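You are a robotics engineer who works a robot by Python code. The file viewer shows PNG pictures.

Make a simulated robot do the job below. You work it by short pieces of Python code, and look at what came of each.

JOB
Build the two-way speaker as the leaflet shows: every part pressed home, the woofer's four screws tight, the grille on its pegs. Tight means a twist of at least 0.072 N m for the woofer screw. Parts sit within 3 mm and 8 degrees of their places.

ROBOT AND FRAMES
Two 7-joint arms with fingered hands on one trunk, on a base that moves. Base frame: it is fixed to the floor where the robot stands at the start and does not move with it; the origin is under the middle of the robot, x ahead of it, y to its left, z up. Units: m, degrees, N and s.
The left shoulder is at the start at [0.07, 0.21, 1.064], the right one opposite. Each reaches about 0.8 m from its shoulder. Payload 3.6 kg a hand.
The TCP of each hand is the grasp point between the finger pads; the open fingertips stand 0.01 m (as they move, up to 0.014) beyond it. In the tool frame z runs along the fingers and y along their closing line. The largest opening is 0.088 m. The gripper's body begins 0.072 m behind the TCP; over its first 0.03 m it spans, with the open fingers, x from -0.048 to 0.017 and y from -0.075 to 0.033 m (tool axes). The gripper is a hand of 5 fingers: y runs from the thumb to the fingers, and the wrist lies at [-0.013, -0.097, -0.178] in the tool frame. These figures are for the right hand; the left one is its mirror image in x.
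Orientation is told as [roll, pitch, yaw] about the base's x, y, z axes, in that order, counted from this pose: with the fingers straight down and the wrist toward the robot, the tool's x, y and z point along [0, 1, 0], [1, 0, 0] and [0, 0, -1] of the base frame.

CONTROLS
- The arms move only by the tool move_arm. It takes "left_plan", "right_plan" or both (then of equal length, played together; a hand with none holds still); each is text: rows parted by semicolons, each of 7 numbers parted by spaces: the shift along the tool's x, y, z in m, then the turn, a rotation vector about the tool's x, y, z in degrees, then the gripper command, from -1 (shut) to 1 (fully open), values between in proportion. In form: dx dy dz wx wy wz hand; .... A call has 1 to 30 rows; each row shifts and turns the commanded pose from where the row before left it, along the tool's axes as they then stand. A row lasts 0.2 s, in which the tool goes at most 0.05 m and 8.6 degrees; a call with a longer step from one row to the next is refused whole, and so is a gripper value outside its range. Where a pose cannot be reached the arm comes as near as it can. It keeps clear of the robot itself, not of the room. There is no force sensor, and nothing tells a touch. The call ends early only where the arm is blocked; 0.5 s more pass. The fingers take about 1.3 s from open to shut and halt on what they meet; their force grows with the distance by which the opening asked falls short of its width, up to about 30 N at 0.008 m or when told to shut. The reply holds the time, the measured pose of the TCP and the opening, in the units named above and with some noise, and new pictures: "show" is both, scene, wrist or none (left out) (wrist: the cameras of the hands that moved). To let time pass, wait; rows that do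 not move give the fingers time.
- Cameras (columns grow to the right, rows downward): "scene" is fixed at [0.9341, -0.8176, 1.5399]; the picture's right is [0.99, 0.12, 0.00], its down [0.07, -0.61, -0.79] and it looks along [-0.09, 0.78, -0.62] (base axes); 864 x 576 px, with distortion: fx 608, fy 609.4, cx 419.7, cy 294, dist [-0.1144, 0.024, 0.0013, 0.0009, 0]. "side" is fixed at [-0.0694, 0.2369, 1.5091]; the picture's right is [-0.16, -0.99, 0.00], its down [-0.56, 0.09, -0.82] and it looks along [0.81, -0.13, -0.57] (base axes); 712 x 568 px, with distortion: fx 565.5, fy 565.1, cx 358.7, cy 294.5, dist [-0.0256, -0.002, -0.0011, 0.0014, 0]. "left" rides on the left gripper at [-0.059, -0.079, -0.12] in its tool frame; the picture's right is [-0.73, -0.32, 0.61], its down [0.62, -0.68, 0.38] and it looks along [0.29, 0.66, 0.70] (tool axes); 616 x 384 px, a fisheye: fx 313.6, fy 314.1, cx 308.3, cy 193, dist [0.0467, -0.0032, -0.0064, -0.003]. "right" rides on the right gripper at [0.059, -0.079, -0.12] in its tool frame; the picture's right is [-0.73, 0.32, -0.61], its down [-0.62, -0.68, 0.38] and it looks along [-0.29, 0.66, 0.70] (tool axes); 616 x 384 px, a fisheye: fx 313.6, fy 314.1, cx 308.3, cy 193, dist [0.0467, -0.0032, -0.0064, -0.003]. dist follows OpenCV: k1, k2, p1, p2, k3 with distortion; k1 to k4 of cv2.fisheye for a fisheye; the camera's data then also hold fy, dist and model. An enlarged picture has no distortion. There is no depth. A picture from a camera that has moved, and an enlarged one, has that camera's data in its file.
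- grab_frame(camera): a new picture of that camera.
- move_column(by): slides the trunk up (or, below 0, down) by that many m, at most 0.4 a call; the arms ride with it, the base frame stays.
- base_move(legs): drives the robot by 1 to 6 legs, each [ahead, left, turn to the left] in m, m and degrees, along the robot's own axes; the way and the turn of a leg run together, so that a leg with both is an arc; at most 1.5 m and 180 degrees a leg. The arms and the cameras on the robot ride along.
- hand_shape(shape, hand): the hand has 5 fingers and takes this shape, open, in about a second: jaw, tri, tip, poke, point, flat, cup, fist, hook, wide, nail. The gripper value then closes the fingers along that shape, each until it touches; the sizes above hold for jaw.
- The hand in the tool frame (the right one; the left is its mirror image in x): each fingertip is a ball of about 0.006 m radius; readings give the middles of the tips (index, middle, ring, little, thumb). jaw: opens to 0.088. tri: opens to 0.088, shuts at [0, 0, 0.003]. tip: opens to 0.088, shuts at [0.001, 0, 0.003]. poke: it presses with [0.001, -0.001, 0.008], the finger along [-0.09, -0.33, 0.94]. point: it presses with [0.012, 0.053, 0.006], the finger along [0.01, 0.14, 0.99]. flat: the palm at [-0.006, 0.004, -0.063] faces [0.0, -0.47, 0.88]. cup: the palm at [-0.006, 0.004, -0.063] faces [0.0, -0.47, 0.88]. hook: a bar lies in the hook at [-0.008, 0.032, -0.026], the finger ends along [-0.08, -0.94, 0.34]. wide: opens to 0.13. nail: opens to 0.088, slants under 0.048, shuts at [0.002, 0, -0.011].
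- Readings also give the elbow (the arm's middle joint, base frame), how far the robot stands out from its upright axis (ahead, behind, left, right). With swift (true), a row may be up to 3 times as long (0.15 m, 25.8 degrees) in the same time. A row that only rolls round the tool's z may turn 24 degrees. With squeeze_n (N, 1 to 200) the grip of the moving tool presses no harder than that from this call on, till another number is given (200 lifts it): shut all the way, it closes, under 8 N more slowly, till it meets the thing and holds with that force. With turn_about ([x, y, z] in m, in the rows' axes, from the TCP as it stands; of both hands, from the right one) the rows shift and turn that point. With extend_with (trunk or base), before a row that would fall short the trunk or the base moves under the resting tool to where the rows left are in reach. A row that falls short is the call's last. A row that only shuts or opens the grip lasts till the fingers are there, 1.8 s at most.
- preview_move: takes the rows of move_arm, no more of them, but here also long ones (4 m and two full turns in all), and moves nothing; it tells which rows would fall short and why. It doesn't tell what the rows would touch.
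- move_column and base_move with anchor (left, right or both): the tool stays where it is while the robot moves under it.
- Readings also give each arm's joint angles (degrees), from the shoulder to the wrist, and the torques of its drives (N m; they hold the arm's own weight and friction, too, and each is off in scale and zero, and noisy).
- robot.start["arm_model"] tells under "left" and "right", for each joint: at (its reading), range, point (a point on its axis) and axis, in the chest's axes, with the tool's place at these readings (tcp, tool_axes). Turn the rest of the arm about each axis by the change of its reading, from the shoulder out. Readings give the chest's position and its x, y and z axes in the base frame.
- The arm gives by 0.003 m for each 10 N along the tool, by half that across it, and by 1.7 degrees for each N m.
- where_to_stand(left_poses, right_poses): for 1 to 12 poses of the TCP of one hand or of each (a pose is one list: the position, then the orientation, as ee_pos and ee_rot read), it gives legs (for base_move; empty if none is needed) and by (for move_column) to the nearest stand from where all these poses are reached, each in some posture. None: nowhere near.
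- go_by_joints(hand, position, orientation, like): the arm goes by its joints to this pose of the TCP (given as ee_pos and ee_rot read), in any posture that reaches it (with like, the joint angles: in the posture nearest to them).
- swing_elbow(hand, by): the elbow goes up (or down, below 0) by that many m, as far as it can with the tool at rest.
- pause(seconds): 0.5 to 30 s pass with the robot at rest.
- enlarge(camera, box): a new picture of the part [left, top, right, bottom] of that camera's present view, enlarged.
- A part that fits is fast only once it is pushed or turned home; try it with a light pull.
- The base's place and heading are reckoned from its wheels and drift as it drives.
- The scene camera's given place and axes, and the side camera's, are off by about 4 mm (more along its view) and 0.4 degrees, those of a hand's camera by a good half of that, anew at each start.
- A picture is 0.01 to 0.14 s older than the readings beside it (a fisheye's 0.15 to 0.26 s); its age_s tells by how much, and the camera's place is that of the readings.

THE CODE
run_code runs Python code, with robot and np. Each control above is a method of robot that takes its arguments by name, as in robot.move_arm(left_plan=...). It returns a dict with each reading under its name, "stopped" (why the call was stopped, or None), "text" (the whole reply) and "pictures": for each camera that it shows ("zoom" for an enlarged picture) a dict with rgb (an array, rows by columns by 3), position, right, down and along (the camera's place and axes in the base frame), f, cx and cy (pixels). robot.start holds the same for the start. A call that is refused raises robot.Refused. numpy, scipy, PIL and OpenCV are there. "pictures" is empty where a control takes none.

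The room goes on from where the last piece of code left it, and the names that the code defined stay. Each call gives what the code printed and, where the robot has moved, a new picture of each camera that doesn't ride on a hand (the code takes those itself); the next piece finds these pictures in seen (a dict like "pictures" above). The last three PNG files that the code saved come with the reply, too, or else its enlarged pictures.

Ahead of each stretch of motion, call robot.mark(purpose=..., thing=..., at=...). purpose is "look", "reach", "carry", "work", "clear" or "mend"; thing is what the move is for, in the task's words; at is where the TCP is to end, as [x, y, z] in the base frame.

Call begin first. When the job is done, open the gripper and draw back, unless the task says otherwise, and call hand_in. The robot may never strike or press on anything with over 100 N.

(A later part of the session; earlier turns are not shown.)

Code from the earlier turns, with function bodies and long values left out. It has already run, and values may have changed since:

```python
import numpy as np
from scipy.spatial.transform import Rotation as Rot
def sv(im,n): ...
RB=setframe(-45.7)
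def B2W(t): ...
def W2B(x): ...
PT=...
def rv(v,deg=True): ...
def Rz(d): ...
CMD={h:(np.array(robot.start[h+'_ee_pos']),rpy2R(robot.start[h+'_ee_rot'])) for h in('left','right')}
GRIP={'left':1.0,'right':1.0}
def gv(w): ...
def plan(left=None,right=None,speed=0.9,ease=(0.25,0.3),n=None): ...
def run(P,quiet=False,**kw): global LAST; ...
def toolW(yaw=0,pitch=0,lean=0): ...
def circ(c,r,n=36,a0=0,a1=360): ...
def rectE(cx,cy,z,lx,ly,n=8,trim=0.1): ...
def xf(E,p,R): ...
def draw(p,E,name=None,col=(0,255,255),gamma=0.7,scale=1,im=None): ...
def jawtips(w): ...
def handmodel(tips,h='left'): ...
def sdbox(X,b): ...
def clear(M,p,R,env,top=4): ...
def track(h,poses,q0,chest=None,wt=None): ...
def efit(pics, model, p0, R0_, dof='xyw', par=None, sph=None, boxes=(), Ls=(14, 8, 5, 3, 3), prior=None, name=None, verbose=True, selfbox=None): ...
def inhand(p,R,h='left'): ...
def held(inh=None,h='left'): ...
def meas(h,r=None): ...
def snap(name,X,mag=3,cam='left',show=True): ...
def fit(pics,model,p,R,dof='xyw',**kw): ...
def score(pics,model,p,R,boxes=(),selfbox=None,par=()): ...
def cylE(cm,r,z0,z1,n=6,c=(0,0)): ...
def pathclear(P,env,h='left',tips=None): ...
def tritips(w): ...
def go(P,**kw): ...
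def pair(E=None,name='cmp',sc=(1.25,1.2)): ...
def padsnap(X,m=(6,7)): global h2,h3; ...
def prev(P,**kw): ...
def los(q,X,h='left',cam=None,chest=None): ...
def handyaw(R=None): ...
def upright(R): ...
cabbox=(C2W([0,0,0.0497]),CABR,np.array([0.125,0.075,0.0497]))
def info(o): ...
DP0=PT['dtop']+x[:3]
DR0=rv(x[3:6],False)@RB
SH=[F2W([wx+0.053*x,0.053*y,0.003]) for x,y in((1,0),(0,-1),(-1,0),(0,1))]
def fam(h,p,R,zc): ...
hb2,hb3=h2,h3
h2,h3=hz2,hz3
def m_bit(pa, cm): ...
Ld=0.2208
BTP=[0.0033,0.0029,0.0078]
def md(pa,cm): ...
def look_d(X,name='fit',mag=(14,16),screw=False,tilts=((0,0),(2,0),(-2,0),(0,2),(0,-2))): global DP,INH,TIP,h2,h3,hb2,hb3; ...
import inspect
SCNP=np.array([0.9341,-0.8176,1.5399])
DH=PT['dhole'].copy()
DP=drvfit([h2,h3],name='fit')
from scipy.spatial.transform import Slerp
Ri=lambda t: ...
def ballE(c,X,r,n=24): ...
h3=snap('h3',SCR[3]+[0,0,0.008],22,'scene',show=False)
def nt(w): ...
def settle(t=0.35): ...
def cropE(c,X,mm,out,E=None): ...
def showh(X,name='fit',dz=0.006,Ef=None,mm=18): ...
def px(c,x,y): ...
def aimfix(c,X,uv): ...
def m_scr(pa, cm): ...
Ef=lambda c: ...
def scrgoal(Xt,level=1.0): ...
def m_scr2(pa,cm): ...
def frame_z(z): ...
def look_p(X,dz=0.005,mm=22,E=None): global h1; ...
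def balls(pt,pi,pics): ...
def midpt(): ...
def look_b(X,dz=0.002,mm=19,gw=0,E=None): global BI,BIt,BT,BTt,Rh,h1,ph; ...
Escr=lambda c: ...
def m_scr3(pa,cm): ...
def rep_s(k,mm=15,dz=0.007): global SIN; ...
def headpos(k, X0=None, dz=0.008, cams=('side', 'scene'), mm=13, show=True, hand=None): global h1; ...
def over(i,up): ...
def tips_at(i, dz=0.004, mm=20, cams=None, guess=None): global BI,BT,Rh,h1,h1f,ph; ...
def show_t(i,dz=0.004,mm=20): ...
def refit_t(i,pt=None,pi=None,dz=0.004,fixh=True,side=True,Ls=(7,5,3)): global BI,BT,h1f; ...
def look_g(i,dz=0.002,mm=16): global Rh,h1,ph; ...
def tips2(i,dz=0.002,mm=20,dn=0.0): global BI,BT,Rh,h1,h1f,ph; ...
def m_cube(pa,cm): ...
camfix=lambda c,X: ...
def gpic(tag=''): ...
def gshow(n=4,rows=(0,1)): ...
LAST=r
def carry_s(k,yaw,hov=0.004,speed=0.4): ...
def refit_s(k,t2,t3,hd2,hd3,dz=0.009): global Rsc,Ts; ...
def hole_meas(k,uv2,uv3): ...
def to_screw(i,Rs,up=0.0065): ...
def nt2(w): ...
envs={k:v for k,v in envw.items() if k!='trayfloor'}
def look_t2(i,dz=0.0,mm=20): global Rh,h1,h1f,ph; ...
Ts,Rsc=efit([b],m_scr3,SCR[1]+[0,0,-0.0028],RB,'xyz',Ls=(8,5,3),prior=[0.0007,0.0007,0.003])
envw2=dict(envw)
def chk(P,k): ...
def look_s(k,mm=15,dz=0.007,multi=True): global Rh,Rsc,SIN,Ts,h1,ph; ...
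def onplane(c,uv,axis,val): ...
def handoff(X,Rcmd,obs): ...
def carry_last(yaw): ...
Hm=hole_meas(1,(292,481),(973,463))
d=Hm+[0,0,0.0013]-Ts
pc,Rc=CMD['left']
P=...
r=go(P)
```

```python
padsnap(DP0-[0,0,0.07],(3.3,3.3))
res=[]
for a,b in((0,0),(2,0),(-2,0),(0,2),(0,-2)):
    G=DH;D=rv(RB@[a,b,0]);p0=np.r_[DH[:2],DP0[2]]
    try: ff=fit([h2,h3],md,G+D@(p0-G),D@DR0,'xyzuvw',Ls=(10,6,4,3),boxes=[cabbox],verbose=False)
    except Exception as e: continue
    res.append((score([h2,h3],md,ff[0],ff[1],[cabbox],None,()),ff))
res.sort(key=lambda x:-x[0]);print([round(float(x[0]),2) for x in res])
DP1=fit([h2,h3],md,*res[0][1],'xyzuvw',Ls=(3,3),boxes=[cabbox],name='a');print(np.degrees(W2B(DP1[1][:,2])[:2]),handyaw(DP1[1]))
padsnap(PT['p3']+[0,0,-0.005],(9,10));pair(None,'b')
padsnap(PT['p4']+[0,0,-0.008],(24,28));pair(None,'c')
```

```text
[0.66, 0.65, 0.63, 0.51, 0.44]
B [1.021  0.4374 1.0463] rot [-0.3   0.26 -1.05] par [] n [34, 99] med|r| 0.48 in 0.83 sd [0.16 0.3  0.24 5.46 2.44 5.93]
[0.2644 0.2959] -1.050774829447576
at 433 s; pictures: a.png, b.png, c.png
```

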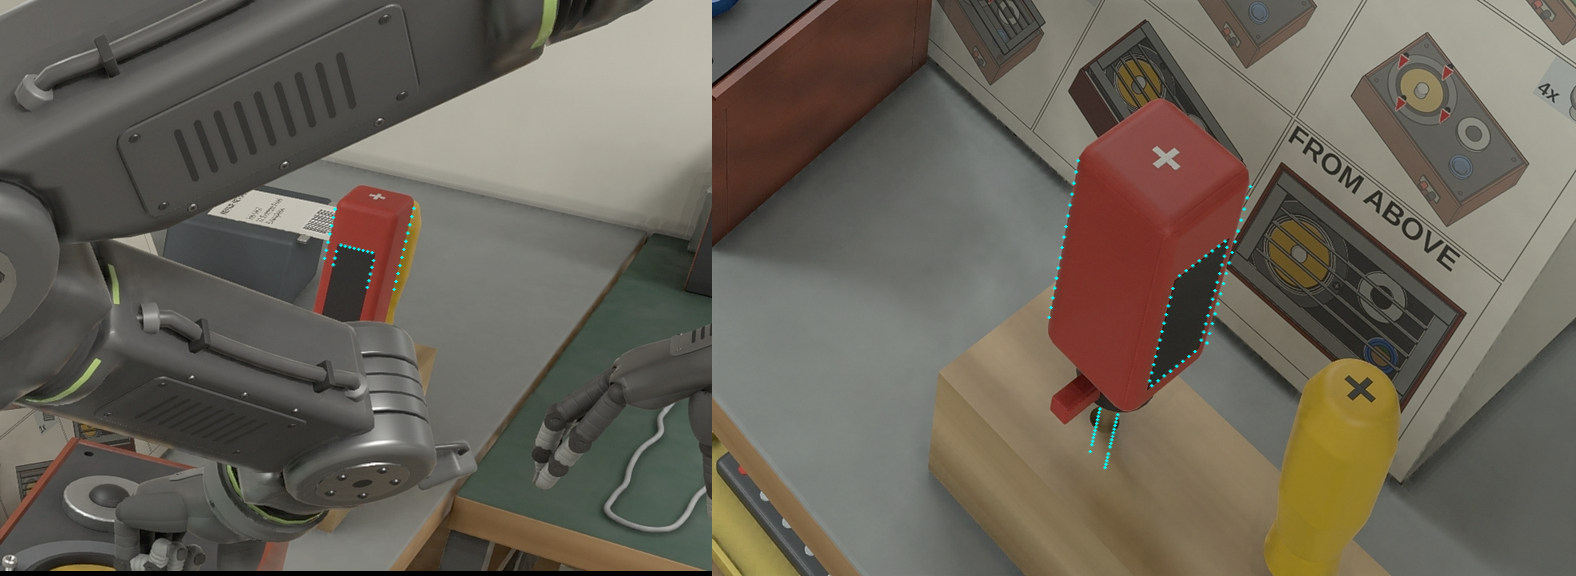

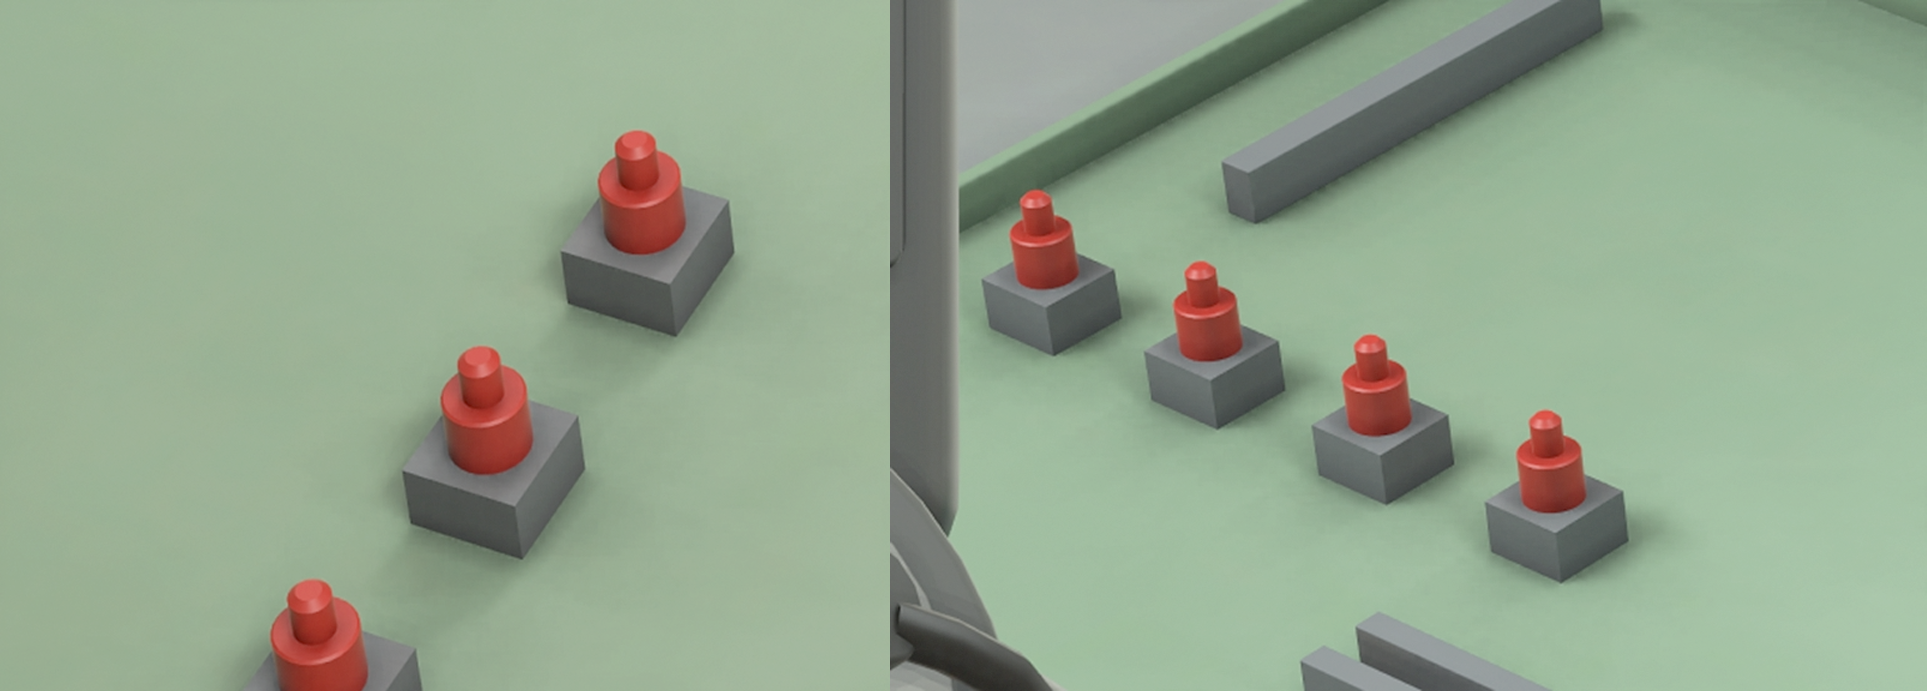

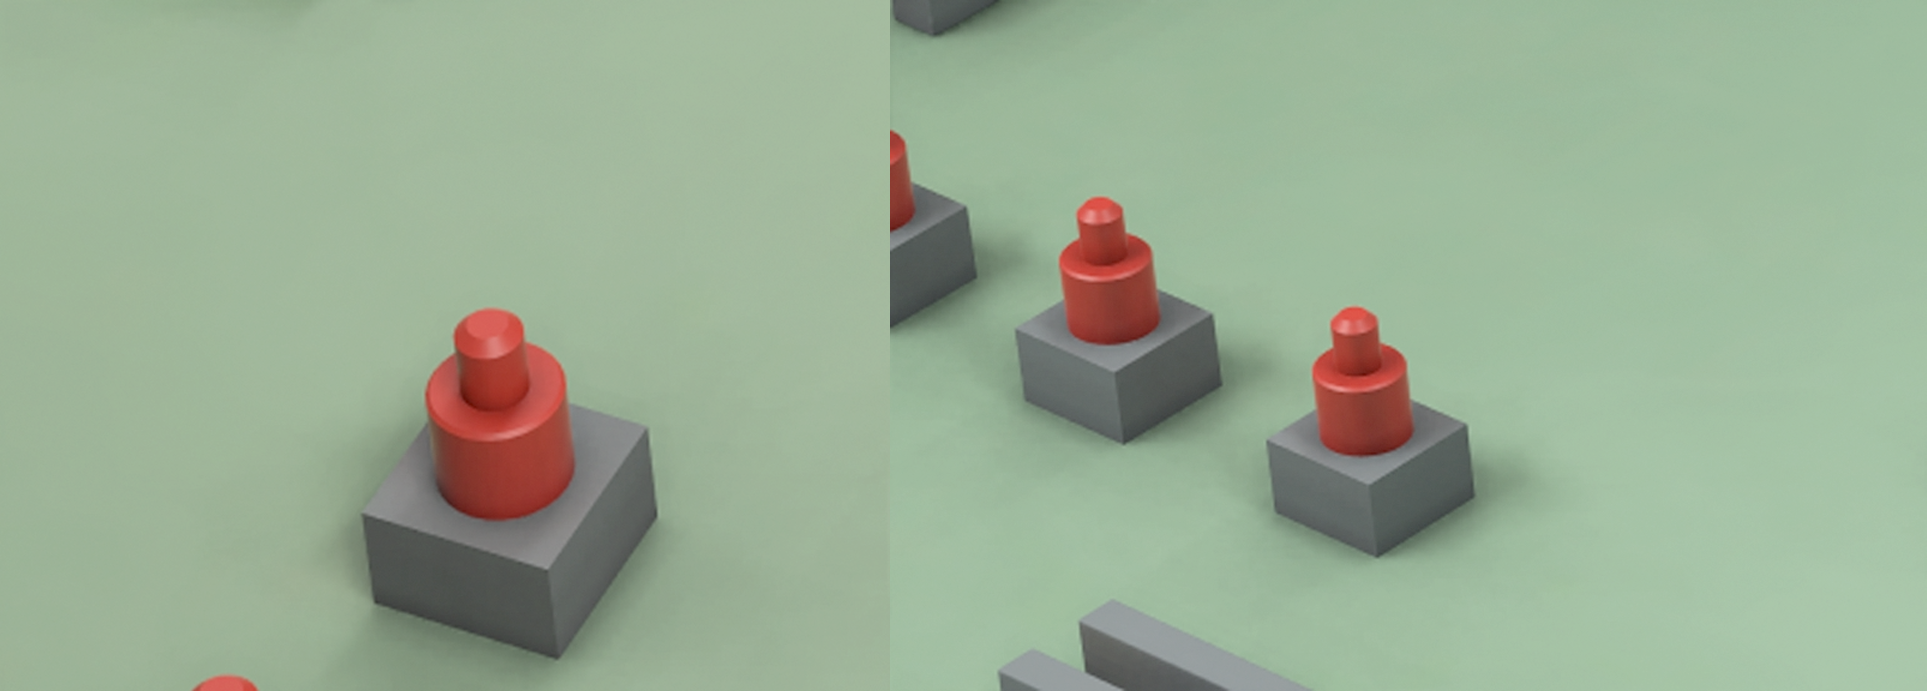

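```python
DP1=(DP1[0],DP1[1]);yawR=90+handyaw(DP1[1]);Rg=toolW(yawR);GD=0.040
print(CMD['right'][0],W2B(CMD['right'][0]),LAST['right_joint angles'])
def rtips(w): return [[-t[0],t[1],t[2]] for t in tritips(w)]
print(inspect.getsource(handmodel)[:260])
pg=DP1[0]+[0,0,-GD+0.003]-Rg@[0.0,0,0]
envr={k:v for k,v in envw2.items() if k not in('driver','slider')}
for w in(0.060,0.068): print(w,clear(handmodel(rtips(w),'right'),pg,Rg,{**envr,'driver':(DP1[0]-[0,0,0.0525],DP1[1],np.array([0.021,0.021,0.0525]))},6))
pcl,Rcl=CMD['left'];pcr,Rcr=CMD['right']
slr=Slerp([0,1],Rot.from_matrix([Rcr,Rg]))
for park,yl in(((0.27,0.60,0.95),10),((0.30,0.62,0.96),-5),((0.25,0.58,0.96),15)):
    Rl_=toolW(yl);sll=Slerp([0,1],Rot.from_matrix([Rcl,Rl_]))
    wl=[(pcl+[0,0,0.03],Rcl),(B2W(np.array([0.50,0.50,0.98])),sll(0.4).as_matrix()),(B2W(np.array(park)),Rl_)]
    wr=[(B2W(np.array([0.96,0.27,1.03])),slr(0.3).as_matrix()),(B2W(np.array([1.0,0.38,1.095])),slr(0.8).as_matrix()),(DP1[0]+[0,0,0.03],Rg)]
    P=plan(left=wl,right=wr,speed=0.8)
    o=track('left',P['left'],LAST['left_joint angles']);print(park,info(o),np.round(W2B(o[-1][1]),2),[los(o[-1][0],SH[k]+[0,0,z]) for k in range(4) for z in(0.01,0.2)])
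o=track('right',P['right'],LAST['right_joint angles']);print(info(o),np.round(W2B(o[-1][1]),2))
print(pathclear(P,envw2,'right',tips=[[-t[0],t[1],t[2]] for t in jawtips(0.088)]),pathclear(P,{k:v for k,v in envs.items() if k not in('scr1','wooferin')},tips=nt2(0)))
```

```text
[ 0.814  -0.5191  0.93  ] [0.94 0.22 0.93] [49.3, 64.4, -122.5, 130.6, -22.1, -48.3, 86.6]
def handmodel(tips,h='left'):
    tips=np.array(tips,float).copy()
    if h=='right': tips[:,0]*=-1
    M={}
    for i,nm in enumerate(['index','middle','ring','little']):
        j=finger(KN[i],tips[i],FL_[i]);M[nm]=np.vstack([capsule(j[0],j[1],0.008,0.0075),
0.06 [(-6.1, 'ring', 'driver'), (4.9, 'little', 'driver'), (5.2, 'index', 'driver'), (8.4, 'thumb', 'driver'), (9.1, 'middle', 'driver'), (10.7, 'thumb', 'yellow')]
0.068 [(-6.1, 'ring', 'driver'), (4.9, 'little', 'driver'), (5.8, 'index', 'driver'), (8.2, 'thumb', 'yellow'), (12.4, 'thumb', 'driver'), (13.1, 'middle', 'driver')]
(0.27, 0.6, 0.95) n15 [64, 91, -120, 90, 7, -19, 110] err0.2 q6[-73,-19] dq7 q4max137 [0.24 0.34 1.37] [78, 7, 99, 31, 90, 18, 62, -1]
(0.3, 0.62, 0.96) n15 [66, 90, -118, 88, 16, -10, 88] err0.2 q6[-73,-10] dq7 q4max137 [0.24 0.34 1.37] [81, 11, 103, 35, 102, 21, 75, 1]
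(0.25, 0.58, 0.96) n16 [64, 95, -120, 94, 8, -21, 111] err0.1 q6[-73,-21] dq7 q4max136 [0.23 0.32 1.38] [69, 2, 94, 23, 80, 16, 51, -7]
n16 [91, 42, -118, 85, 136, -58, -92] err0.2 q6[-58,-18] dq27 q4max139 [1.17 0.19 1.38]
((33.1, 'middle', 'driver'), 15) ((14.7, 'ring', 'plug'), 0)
at 433 s; pictures: none, as the robot has not moved
```

```python
def rj(w): return [[-t[0],t[1],t[2]] for t in jawtips(w)]
GD=0.045
drvbox={'driver':(DP1[0]-[0,0,0.0525],DP1[1],np.array([0.021,0.021,0.0525]))}
for GD in(0.04,0.045,0.05):
  pg=DP1[0]+[0,0,-GD+0.003]-Rg@[-0.007,0,0]
  for w in(0.042,0.062): print(GD,w,clear(handmodel(rj(w),'right'),pg,Rg,{**envr,**drvbox},7))
GD=0.045;pg=DP1[0]+[0,0,-GD+0.003]-Rg@[-0.007,0,0]
for f in fam('right',pg,Rg,1.39)[::2]:
    if f[0]>3: print(round(f[0]),np.round(f[1]),np.round(f[2],2))
for i,(q,el,e) in enumerate(o): print(i,np.round(q),np.round(W2B(el),2))
```

```text
0.04 0.042 [(-0.6, 'thumb', 'driver'), (0.1, 'index', 'driver'), (0.1, 'middle', 'driver'), (1.1, 'ring', 'driver'), (5.3, 'little', 'driver'), (16.1, 'thumb', 'yellow'), (21.8, 'palm', 'driver')]
0.04 0.062 [(5.5, 'index', 'driver'), (9.4, 'thumb', 'driver'), (9.7, 'little', 'driver'), (10.1, 'middle', 'driver'), (10.1, 'thumb', 'yellow'), (11.1, 'ring', 'driver'), (21.8, 'palm', 'driver')]
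0.045 0.042 [(-0.5, 'thumb', 'driver'), (0.0, 'index', 'driver'), (0.0, 'middle', 'driver'), (1.0, 'ring', 'driver'), (5.3, 'little', 'driver'), (15.4, 'thumb', 'yellow'), (16.8, 'palm', 'driver')]
0.045 0.062 [(3.3, 'index', 'driver'), (7.4, 'little', 'driver'), (9.5, 'thumb', 'driver'), (9.8, 'ring', 'driver'), (10.0, 'middle', 'driver'), (10.0, 'thumb', 'yellow'), (16.8, 'palm', 'driver')]
0.05 0.042 [(-0.5, 'index', 'driver'), (-0.5, 'thumb', 'driver'), (0.0, 'middle', 'driver'), (1.0, 'ring', 'driver'), (4.6, 'little', 'driver'), (11.8, 'palm', 'driver'), (14.3, 'thumb', 'yellow')]
0.05 0.062 [(1.0, 'index', 'driver'), (5.3, 'little', 'driver'), (7.1, 'ring', 'driver'), (7.5, 'thumb', 'driver'), (8.4, 'middle', 'driver'), (9.9, 'thumb', 'yellow'), (11.8, 'palm', 'driver')]
25 [  84.   38. -122.   78.  -41.   52.   79.] [1.16 0.2  1.35]
26 [  80.   40. -114.   78.  -47.   55.   83.] [1.16 0.2  1.33]
23 [  75.   42. -106.   78.  -54.   58.   86.] [1.16 0.19 1.32]
20 [ 70.  42. -98.  78. -60.  61.  88.] [1.16 0.18 1.3 ]
16 [ 65.  43. -90.  78. -65.  65.  90.] [1.16 0.17 1.29]
12 [ 60.  42. -81.  78. -71.  69.  92.] [1.16 0.17 1.27]
8 [ 55.  41. -73.  78. -76.  73.  93.] [1.15 0.16 1.25]
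4 [ 50.  40. -65.  78. -81.  77.  94.] [1.14 0.16 1.24]
0 [  51.   65. -123.  132.  -21.  -47.   84.] [1.19 0.03 1.28]
1 [  56.   68. -124.  134.  -16.  -44.   79.] [1.2  0.03 1.3 ]
2 [  64.   70. -126.  137.   -7.  -39.   69.] [1.2  0.03 1.32]
3 [  74.   72. -130.  139.    6.  -34.   57.] [1.21 0.02 1.34]
4 [  86.   72. -135.  138.   20.  -29.   44.] [1.21 0.03 1.36]
5 [  98.   69. -142.  136.   35.  -24.   31.] [1.21 0.05 1.38]
6 [ 107.   65. -147.  134.   53.  -19.   14.] [1.21 0.06 1.41]
7 [ 111.   62. -147.  130.   80.  -18.  -12.] [1.21 0.08 1.42]
8 [ 110.   61. -143.  125.  103.  -22.  -37.] [1.2  0.09 1.43]
9 [ 107.   60. -135.  120.  115.  -30.  -51.] [1.2  0.1  1.42]
10 [ 103.   57. -129.  114.  122.  -36.  -63.] [1.2  0.11 1.41]
11 [ 100.   54. -125.  107.  128.  -43.  -72.] [1.2  0.13 1.41]
12 [  96.   50. -121.   99.  132.  -49.  -80.] [1.19 0.15 1.4 ]
13 [  94.   46. -119.   92.  134.  -54.  -87.] [1.18 0.17 1.39]
14 [  92.   43. -118.   86.  136.  -57.  -91.] [1.17 0.19 1.38]
15 [  91.   42. -118.   85.  136.  -58.  -92.] [1.17 0.19 1.38]
at 433 s; pictures: none, as the robot has not moved
```

```python
GD=0.042;pg=DP1[0]+[0,0,-GD+0.003]-Rg@[-0.007,0,0]
hovr=np.r_[pg[:2],DP1[0][2]+0.022]
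Rl_=toolW(0);sll=Slerp([0,1],Rot.from_matrix([Rcl,Rl_]));g64=gv(0.064)
wl=[(pcl+[0,0,0.03],Rcl,-1),(B2W(np.array([0.50,0.50,0.98])),sll(0.4).as_matrix(),-0.5),(B2W(np.array([0.29,0.62,0.95])),Rl_,0.0)]
wr=[(B2W(np.array([0.96,0.27,1.02])),slr(0.25).as_matrix(),1.0),(B2W(np.array([1.0,0.375,1.10])),slr(0.8).as_matrix(),g64),(hovr,Rg,g64)]
P=plan(left=wl,right=wr,speed=0.65)
o=track('left',P['left'],LAST['left_joint angles']);print(info(o),np.round(W2B(o[-1][1]),2),[los(o[-1][0],X) for X in SH+[DP1[0]]] if isinstance(SH,list) else [los(o[-1][0],X) for X in list(SH)+[DP1[0]]])
o=track('right',P['right'],LAST['right_joint angles']);print(info(o),np.round(W2B(o[-1][1]),2))
print(pathclear(P,envw2,'right',tips=rj),pathclear(P,{k:v for k,v in envs.items() if k not in('scr1','wooferin')},tips=nt2),prev(P))
robot.mark(purpose='reach',thing='electric driver (right hand; the left draws back)',at=pg.round(4).tolist())
r=go(P)
print(r['right_fingertips'],r['right_width'])
```

```text
n18 [65, 88, -119, 87, 8, -12, 101] err0.1 q6[-72,-12] dq6 q4max137 [0.24 0.35 1.36] [86, 107, 105, 76, 22]
n18 [91, 43, -118, 86, 136, -57, -93] err0.2 q6[-57,-18] dq24 q4max138 [1.17 0.19 1.38]
((19.2, 'middle', 'driver'), 17) ((14.1, 'ring', 'plug'), 0) every row is in reach
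left B [0.2906 0.6225 0.9491] err mm [ 0.6  2.5 -0.9] rot err [-0.1   0.11  0.07] w 0.0437 q [58.9, 88.6, -112.3, 87.2, 9.2, -12.6, 100.0] elbow [0.25 0.35 1.36]
right B [1.0219 0.4325 1.0689] err mm [1.1 2.  0.6] rot err [ 0.04 -0.1  -0.25] w 0.0652 q [84.6, 45.8, -107.8, 86.7, 127.5, -60.5, -88.0] elbow [1.18 0.18 1.36]
t 437.7 chest z 1.3889 stopped None
[[0.0052, 0.038, 0.0028], [-0.0091, 0.0374, 0.0027], [-0.0228, 0.0388, -0.0003], [-0.035, 0.0388, -0.0113], [-0.0004, -0.0381, 0.0035]] 0.0652
at 438 s; pictures: scene, side
```

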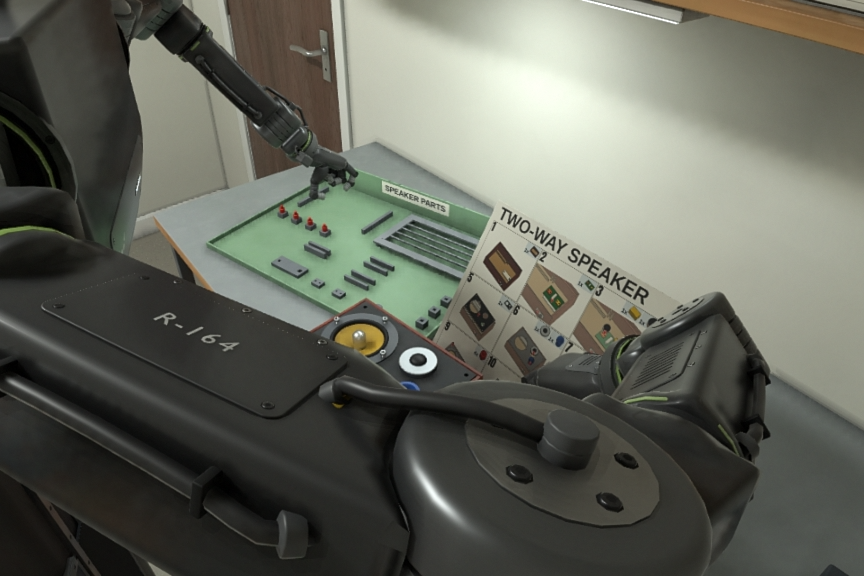

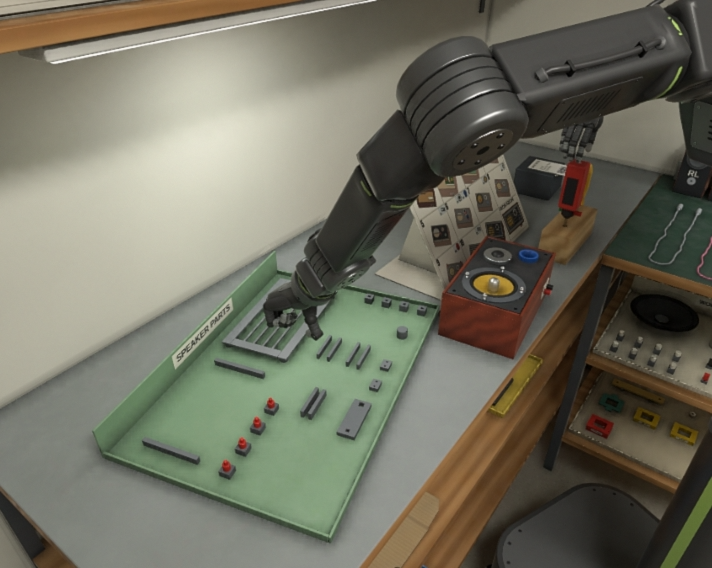

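```python
ph,Rh=meas('right');ft=np.array(LAST['right_fingertips'])
X=DP1[0]+[0,0,0.0]
a=snap('a',X,7,'side',show=False);b=snap('b',X-[0,0,0.02],2.2,'right',show=False)
def topE(c): return np.vstack([xf(rectE(0.021,0.021,0),DP1[0],DP1[1]) if False else np.array([DP1[0]+DP1[1]@[x,y,z] for x in(-0.021,0.021) for y in np.linspace(-0.016,0.016,5) for z in(-0.004,)]+[DP1[0]+DP1[1]@[y,x,-0.004] for x in(-0.021,0.021) for y in np.linspace(-0.016,0.016,5)]+[DP1[0]])]+[ballE(c,ph+Rh@t,0.006,10)[:,:3] for t in ft])
ia=draw(a,topE(a),scale=1.1);ib=draw(b,topE(b),scale=1.02);H=min(ia.shape[0],ib.shape[0]);sv(np.hstack([ia[:H],ib[:H]]),'fit.png')
```

```text
at 438 s; pictures: fit.png
```

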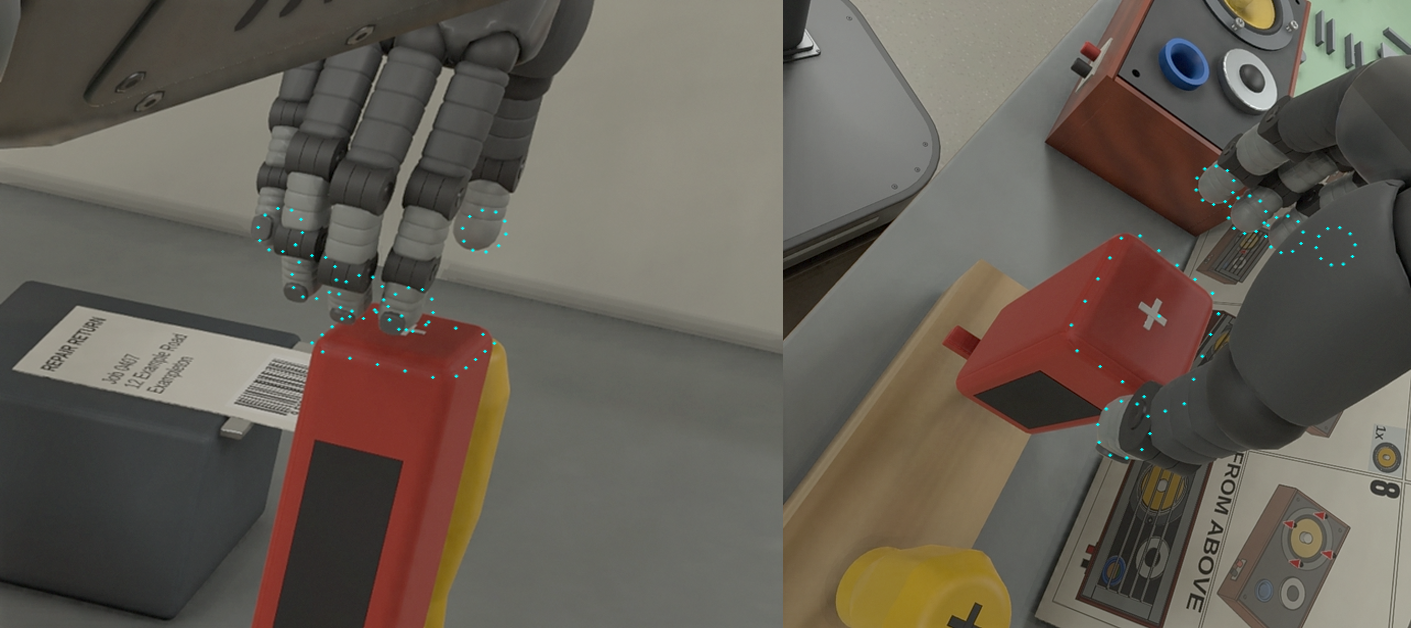

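```python
OFFR=meas('right')[0]-CMD['right'][0];t=pg-OFFR+[0,0,0.001]
P=plan(right=[(t,Rg)],speed=0.35,ease=(0.25,0.45));print(len(P['right']),pathclear(P,{**envr,**drvbox},'right',tips=rj(0.064)))
r=go(P)
ph,Rh=meas('right');print('driver top in tool',np.round((DP1[0]-ph)@Rh*1000,1))
pc,Rc=CMD['right']
r=run({'right':[(pc,Rc,-1.0)]},squeeze_n=15);GRIP['right']=-1.0;print(r['right_fingertips'],r['right_width'])
ph,Rh=meas('right');ft=np.array(LAST['right_fingertips']);X=DP1[0]-[0,0,0.05]
a=snap('a',X,5,'side',show=False);b=snap('b',X,2.2,'right',show=False)
ia=draw(a,topE(a),scale=1.1);ib=draw(b,topE(b),scale=1.02);H=min(ia.shape[0],ib.shape[0]);sv(np.hstack([ia[:H],ib[:H]]),'fit.png')
```

```text
5 ((5.7, 'index', 'driver'), 4)
right B [1.0206 0.4305 1.0071] err mm [ 0.9  2.1 -0.6] rot err [ 0.02 -0.08 -0.24] w 0.0652 q [76.2, 42.7, -106.7, 80.3, 126.0, -57.3, -93.2] elbow [1.17 0.18 1.32]
t 439.1 chest z 1.3889 stopped None
driver top in tool [ -7.   -0.2 -39.2]
right B [1.0207 0.43   1.0071] err mm [ 0.9  1.6 -0.6] rot err [ 0.02 -0.07 -0.24] w 0.0335 q [76.2, 42.8, -106.7, 80.4, 126.0, -57.3, -93.3] elbow [1.17 0.18 1.32]
t 441.1 chest z 1.3889 stopped None
[[0.0037, 0.0218, 0.0038], [-0.0092, 0.0218, 0.0031], [-0.0233, 0.0216, -0.0005], [-0.0363, 0.0173, -0.0098], [0.0003, -0.0265, 0.0038]] 0.0335
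at 441 s; pictures: scene, side, fit.png
```

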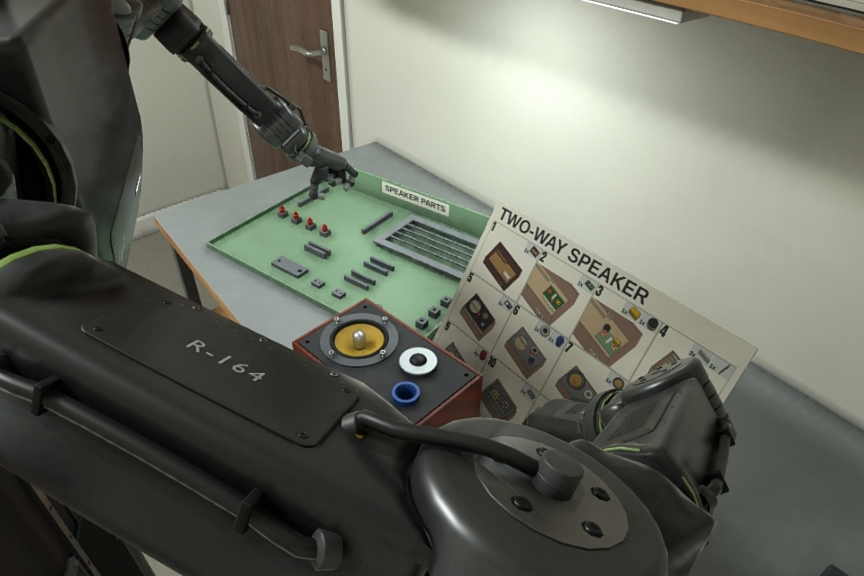

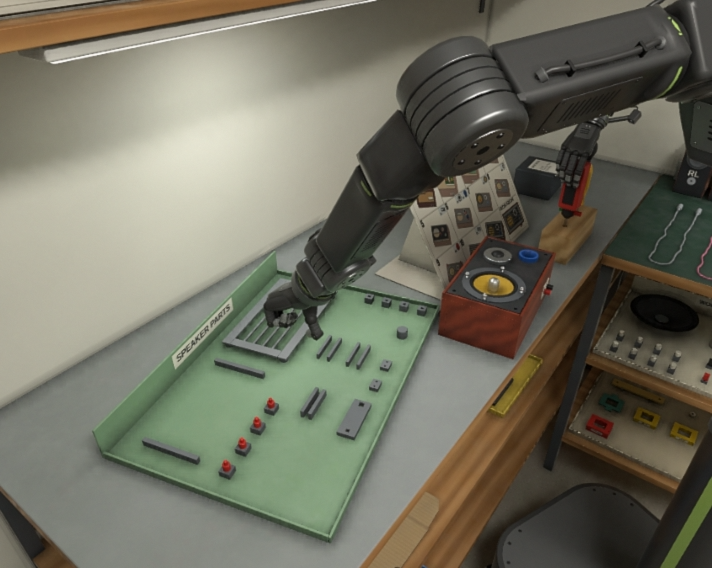

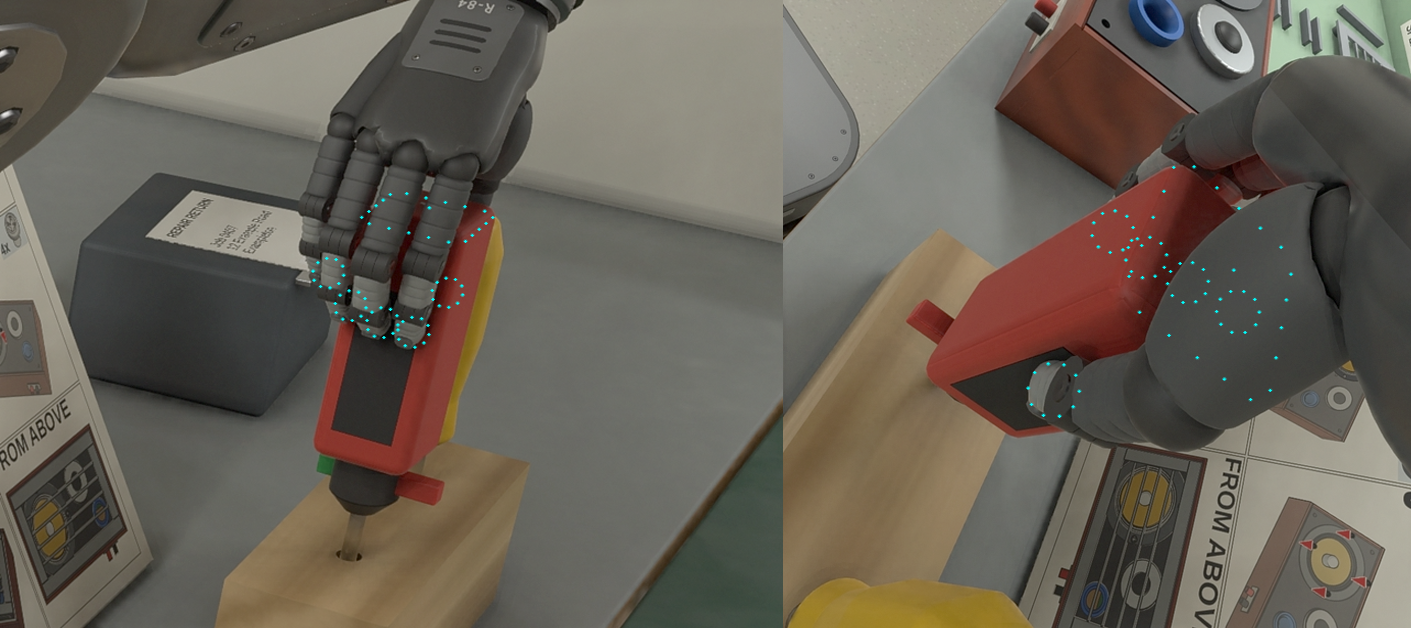

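```python
ph,Rh=meas('right');INHR=(Rh.T@(DP1[0]-ph),Rh.T@DP1[1]);print(INHR[0]*1000)
HT=[SH[k]+B2W(np.array([-0.0001,-0.0002,0.0081])) for k in range(4)]
OFFR=B2W(np.array([0.0008,0.002,-0.002]))
def rhand(tip,ps):
    Rc=RB@Rz(ps);R=Rc@INHR[1].T;return np.array(tip)+[0,0,Ld]-R@INHR[0]-OFFR,R
pc,Rc=CMD['right']
def carry_r(ps):
    return plan(right=[(pc+[0,0,0.04],Rc),(pc+[0,0,0.085],Rc),rhand(B2W(np.array([0.97,0.437,0.955])),ps*0.15),rhand(B2W(np.array([0.80,0.44,0.965])),ps*0.7),rhand(HT[0]+B2W(np.array([0.015,0,0.028])),ps),rhand(HT[0]+[0,0,0.012],ps)],speed=0.55,ease=(0.25,0.3))
for ps in(-10,-20,-30):
    P=carry_r(ps);o=track('right',P['right'],LAST['right_joint angles'])
    tz=[x[0]+OFFR+x[1]@INHR[0]-(x[1]@INHR[1])[:,2]*Ld for x in P['right']]
    print(ps,info(o),np.round(W2B(o[-1][1]),2),'scene los',los(o[-1][0],HT[0],'right',SCNP),'tip',sorted((round(float(sdbox(t[None],b).min()*1000),1),a,j) for j,t in enumerate(tz[5:-2]) for a,b in envr.items())[:3])
print([np.round(W2B(t),3).tolist() for t in tz])
print(pathclear(P,envr,'right',tips=rj(0.04)))
```

```text
[ -7.4333  -0.1735 -39.2452]
-10 n21 [98, 7, -114, 103, 104, -30, -17] err0.1 q6[-63,-30] dq6 q4max109 [1.03 0.32 1.42] scene los 47 tip [(22.7, 'scr0', 13), (23.0, 'tweeter', 13), (24.7, 'tweeter', 12)]
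-20 n21 [103, 5, -118, 106, 90, -24, 8] err0.1 q6[-63,-24] dq9 q4max112 [1.02 0.32 1.44] scene los 62 tip [(22.7, 'scr0', 13), (23.0, 'tweeter', 13), (24.7, 'tweeter', 12)]
-30 n21 [101, 6, -116, 110, 71, -29, 33] err0.2 q6[-63,-26] dq14 q4max115 [1.03 0.32 1.44] scene los 56 tip [(22.8, 'scr0', 13), (23.1, 'tweeter', 13), (24.7, 'tweeter', 12)]
[[1.02, 0.437, 0.828], [1.02, 0.437, 0.84], [1.02, 0.437, 0.857], [1.02, 0.437, 0.88], [1.02, 0.437, 0.906], [1.01, 0.437, 0.93], [0.991, 0.437, 0.946], [0.966, 0.437, 0.956], [0.941, 0.437, 0.959], [0.915, 0.437, 0.961], [0.889, 0.437, 0.963], [0.863, 0.437, 0.964], [0.837, 0.438, 0.965], [0.811, 0.439, 0.965], [0.785, 0.442, 0.965], [0.759, 0.445, 0.964], [0.736, 0.449, 0.962], [0.717, 0.451, 0.96], [0.703, 0.452, 0.953], [0.698, 0.452, 0.945], [0.696, 0.452, 0.943]]
((17.8, 'thumb', 'yellow'), 0)
at 441 s; pictures: none, as the robot has not moved
```

```python
def carry_r(ps):
    return plan(right=[(pc+[0,0,0.04],Rc),(pc+[0,0,0.098],Rc),rhand(B2W(np.array([0.97,0.437,0.958])),ps*0.15),rhand(B2W(np.array([0.80,0.44,0.965])),ps*0.7),rhand(HT[0]+B2W(np.array([0.015,0,0.028])),ps),rhand(HT[0]+[0,0,0.012],ps)],speed=0.55,ease=(0.25,0.3))
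PS=-18;P=carry_r(PS)
robot.mark(purpose='carry',thing='electric driver to the woofer screws',at=P['right'][-1][0].round(4).tolist())
r=go(P);print(r['right_fingertips'],r['right_width'])
def drvfit_r(pics,tilts=((0,0),(2,0),(-2,0),(0,2),(0,-2))):
    ph,Rh=meas('right');G=ph+Rh@[0,0,0.003];p0,R0d=held(INHR,'right');res=[]
    for a,b in tilts:
        D=rv(RB@[a,b,0])
        try: ff=fit(pics,md,G+D@(p0-G),D@R0d,'xyzuvw',Ls=(10,6,4,3),boxes=[cabbox],verbose=False)
        except Exception as e: continue
        res.append((score(pics,md,ff[0],ff[1],[cabbox],None,()),ff))
    res.sort(key=lambda x:-x[0]);print('sc',[round(float(x[0]),2) for x in res],end=' ')
    return fit(pics,md,*res[0][1],'xyzuvw',Ls=(3,3),boxes=[cabbox],name='body',verbose=False)
def look_r(X,body=True,mm=16,dz=0.008):
    global DP,TIP,INHR,hb2,hb3
    ph,Rh=held(INHR,'right')
    if body:
        padsnap(ph-[0,0,0.11],(3.3,3.3));hb2,hb3=h2,h3;ph,Rh=drvfit_r([hb2,hb3])
    t0=ph-Rh[:,2]*Ld
    padsnap(X+[0,0,dz+0.006],(16,20))
    def mb(pa,cm):
        rs,rb,hc=BTP;return np.vstack([cylE(cm,rs,0.025,0.04,10),cylE(cm,rb,hc+0.001,0.021,10)])
    res=[]
    for d in((0,0),(1.2,0),(-1.2,0),(0,1.2),(0,-1.2)):
        f_=efit([h2,h3],mb,t0+RB@[d[0]*0.001,d[1]*0.001,0],Rh,'xy',boxes=[cabbox],Ls=(8,5,3,3),verbose=False);res.append((score([h2,h3],mb,f_[0],f_[1],(),None,()),f_))
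    res.sort(key=lambda x:-x[0]);TIP=res[0][1][0];DP=(TIP+Rh[:,2]*Ld,Rh);INHR=inhand(*DP,'right')
    tl=W2B(Rh[:,2]);print('tip-target mm',np.round(W2B(TIP-X)*1000,2),'(zoom corr',np.round(W2B(TIP-t0)*1000,2),'sc %.2f) lean deg'%res[0][0],np.round(np.degrees(tl[:2]),2),'yaw %.1f'%(handyaw(Rh)),'top in tool',np.round(INHR[0]*1000,1))
    Ef=lambda c:np.vstack([xf(m_bit([],(c['position']-TIP)@Rh),TIP,Rh),xf(circ((0,0,0),0.0028,16),np.array(X),RB)])
    sv(np.hstack([cropE(c,X+[0,0,dz],mm,720,Ef(c)) for c in(h2,h3)]),'fit.png')
look_r(HT[0],mm=20,dz=0.012)
```

```text
right B [0.693  0.4447 1.1265] err mm [0.2 1.7 0.4] rot err [-0.05  0.03 -0.17] w 0.0322 q [102.4, 5.7, -117.8, 106.3, 92.7, -24.6, 3.3] elbow [1.03 0.32 1.44]
t 445.8 chest z 1.3894 stopped None
[[0.0048, 0.0216, 0.0036], [-0.0103, 0.0214, 0.0029], [-0.0233, 0.0216, -0.0005], [-0.0363, 0.0173, -0.0098], [0.0001, -0.0266, 0.0024]] 0.0322
sc [0.83, 0.83, 0.83, 0.73, 0.47] tip-target mm [-2.06 -1.63 12.19] (zoom corr [ 0.47 -0.04  0.  ] sc 0.60) lean deg [0.94 0.05] yaw -19.6 top in tool [ -6.9  -2.5 -37. ]
at 446 s; pictures: scene, side, body.png, fit.png
```

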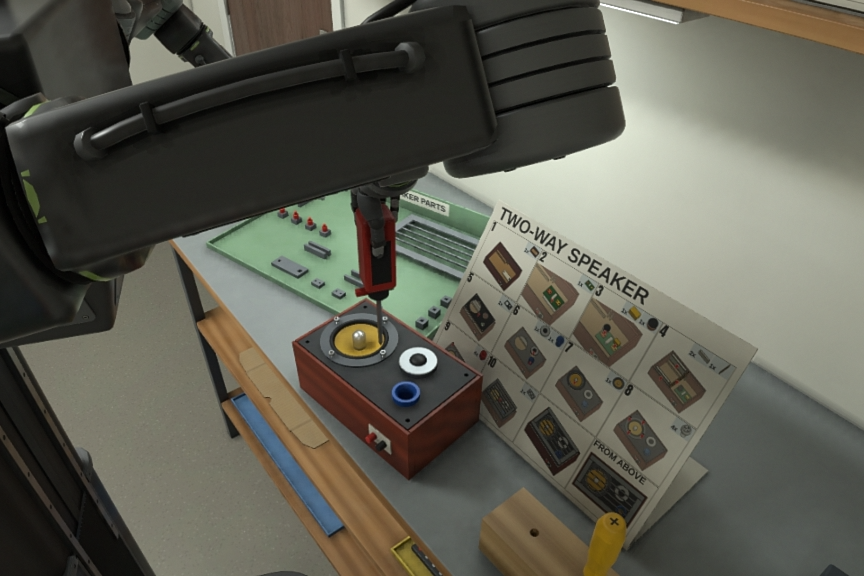

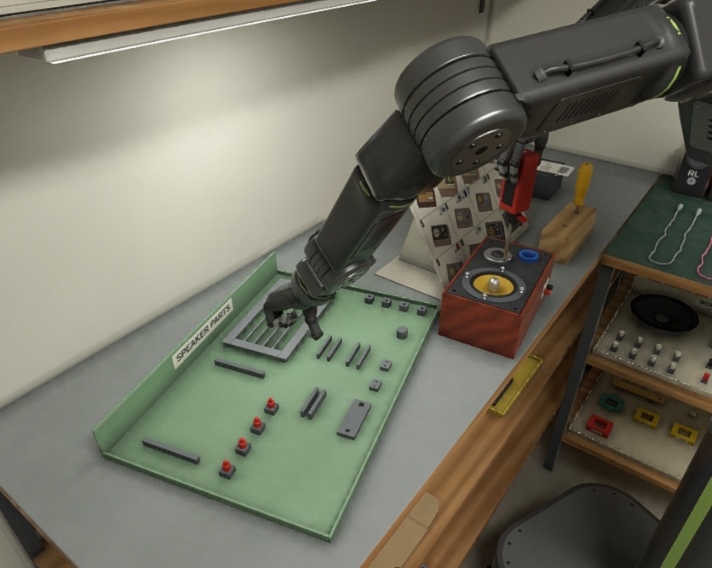

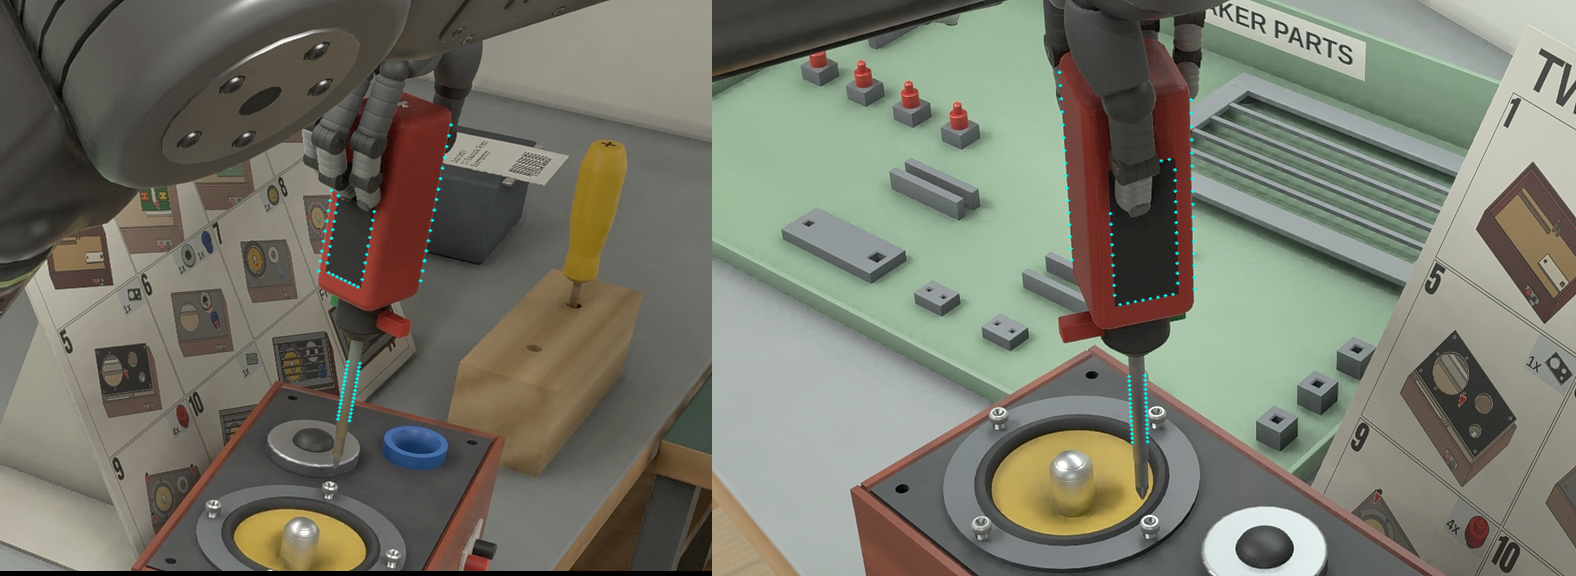

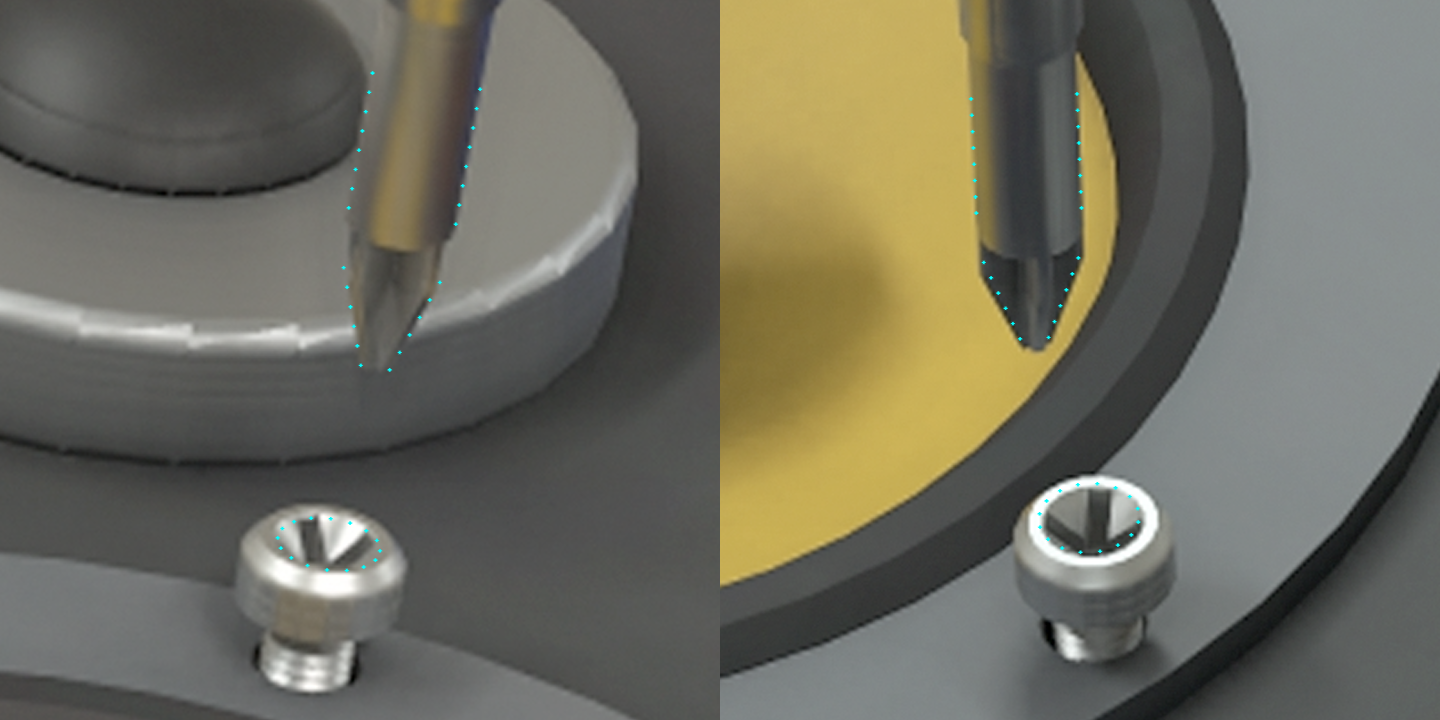

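```python
def tipgoal_r(Xt,level=1.0):
    Ra=DP[1];D=rv(Rot.from_matrix(upright(Ra)@Ra.T).as_rotvec()*level,False);pc,Rc=CMD['right'];pm=meas('right')[0]
    return pc+(np.array(Xt)+D@(pm-TIP))-pm,D@Rc
def headfit(k):
    def mh(pa,cm):
        a=np.degrees(np.arctan2(cm[1],cm[0]));return np.vstack([cylE(cm,0.00455,-0.0038,-0.0013,4),circ((0,0,-0.004),0.00455,8,a-50,a+50),circ((0,0,0),0.0029,14)])
    f_=efit([h2,h3],mh,HT[k],RB,'xyz',Ls=(6,4,3),verbose=False);print('head',k,'- hole',np.round(W2B(f_[0]-SH[k])*1000,2));return f_[0]
HT[0]=headfit(0)
p1,R1=tipgoal_r(HT[0]+[0,0,0.002])
robot.mark(purpose='work',thing='woofer screw: drive it in',at=(p1-[0,0,0.01]).round(4).tolist())
P=plan(right=[(p1+[0,0,0.003],R1),(p1,R1)],n=4,ease=(0.2,0.5));r=go(P)
look_r(HT[0],body=False,dz=0.004)
```

```text
head 0 - hole [-0.01  0.01  7.8 ]
right B [0.6924 0.447  1.1156] err mm [0.5 2.3 0. ] rot err [ 0.04 -0.11 -0.15] w 0.0328 q [99.3, 5.7, -116.3, 105.1, 89.2, -27.5, 4.2] elbow [1.03 0.32 1.42]
t 447.2 chest z 1.3893 stopped None
tip-target mm [1.3  0.68 1.63] (zoom corr [ 0.65 -0.19  0.  ] sc 0.78) lean deg [-0.14 -0.1 ] yaw -19.6 top in tool [ -7.   -3.2 -37. ]
at 447 s; pictures: scene, side, fit.png
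```

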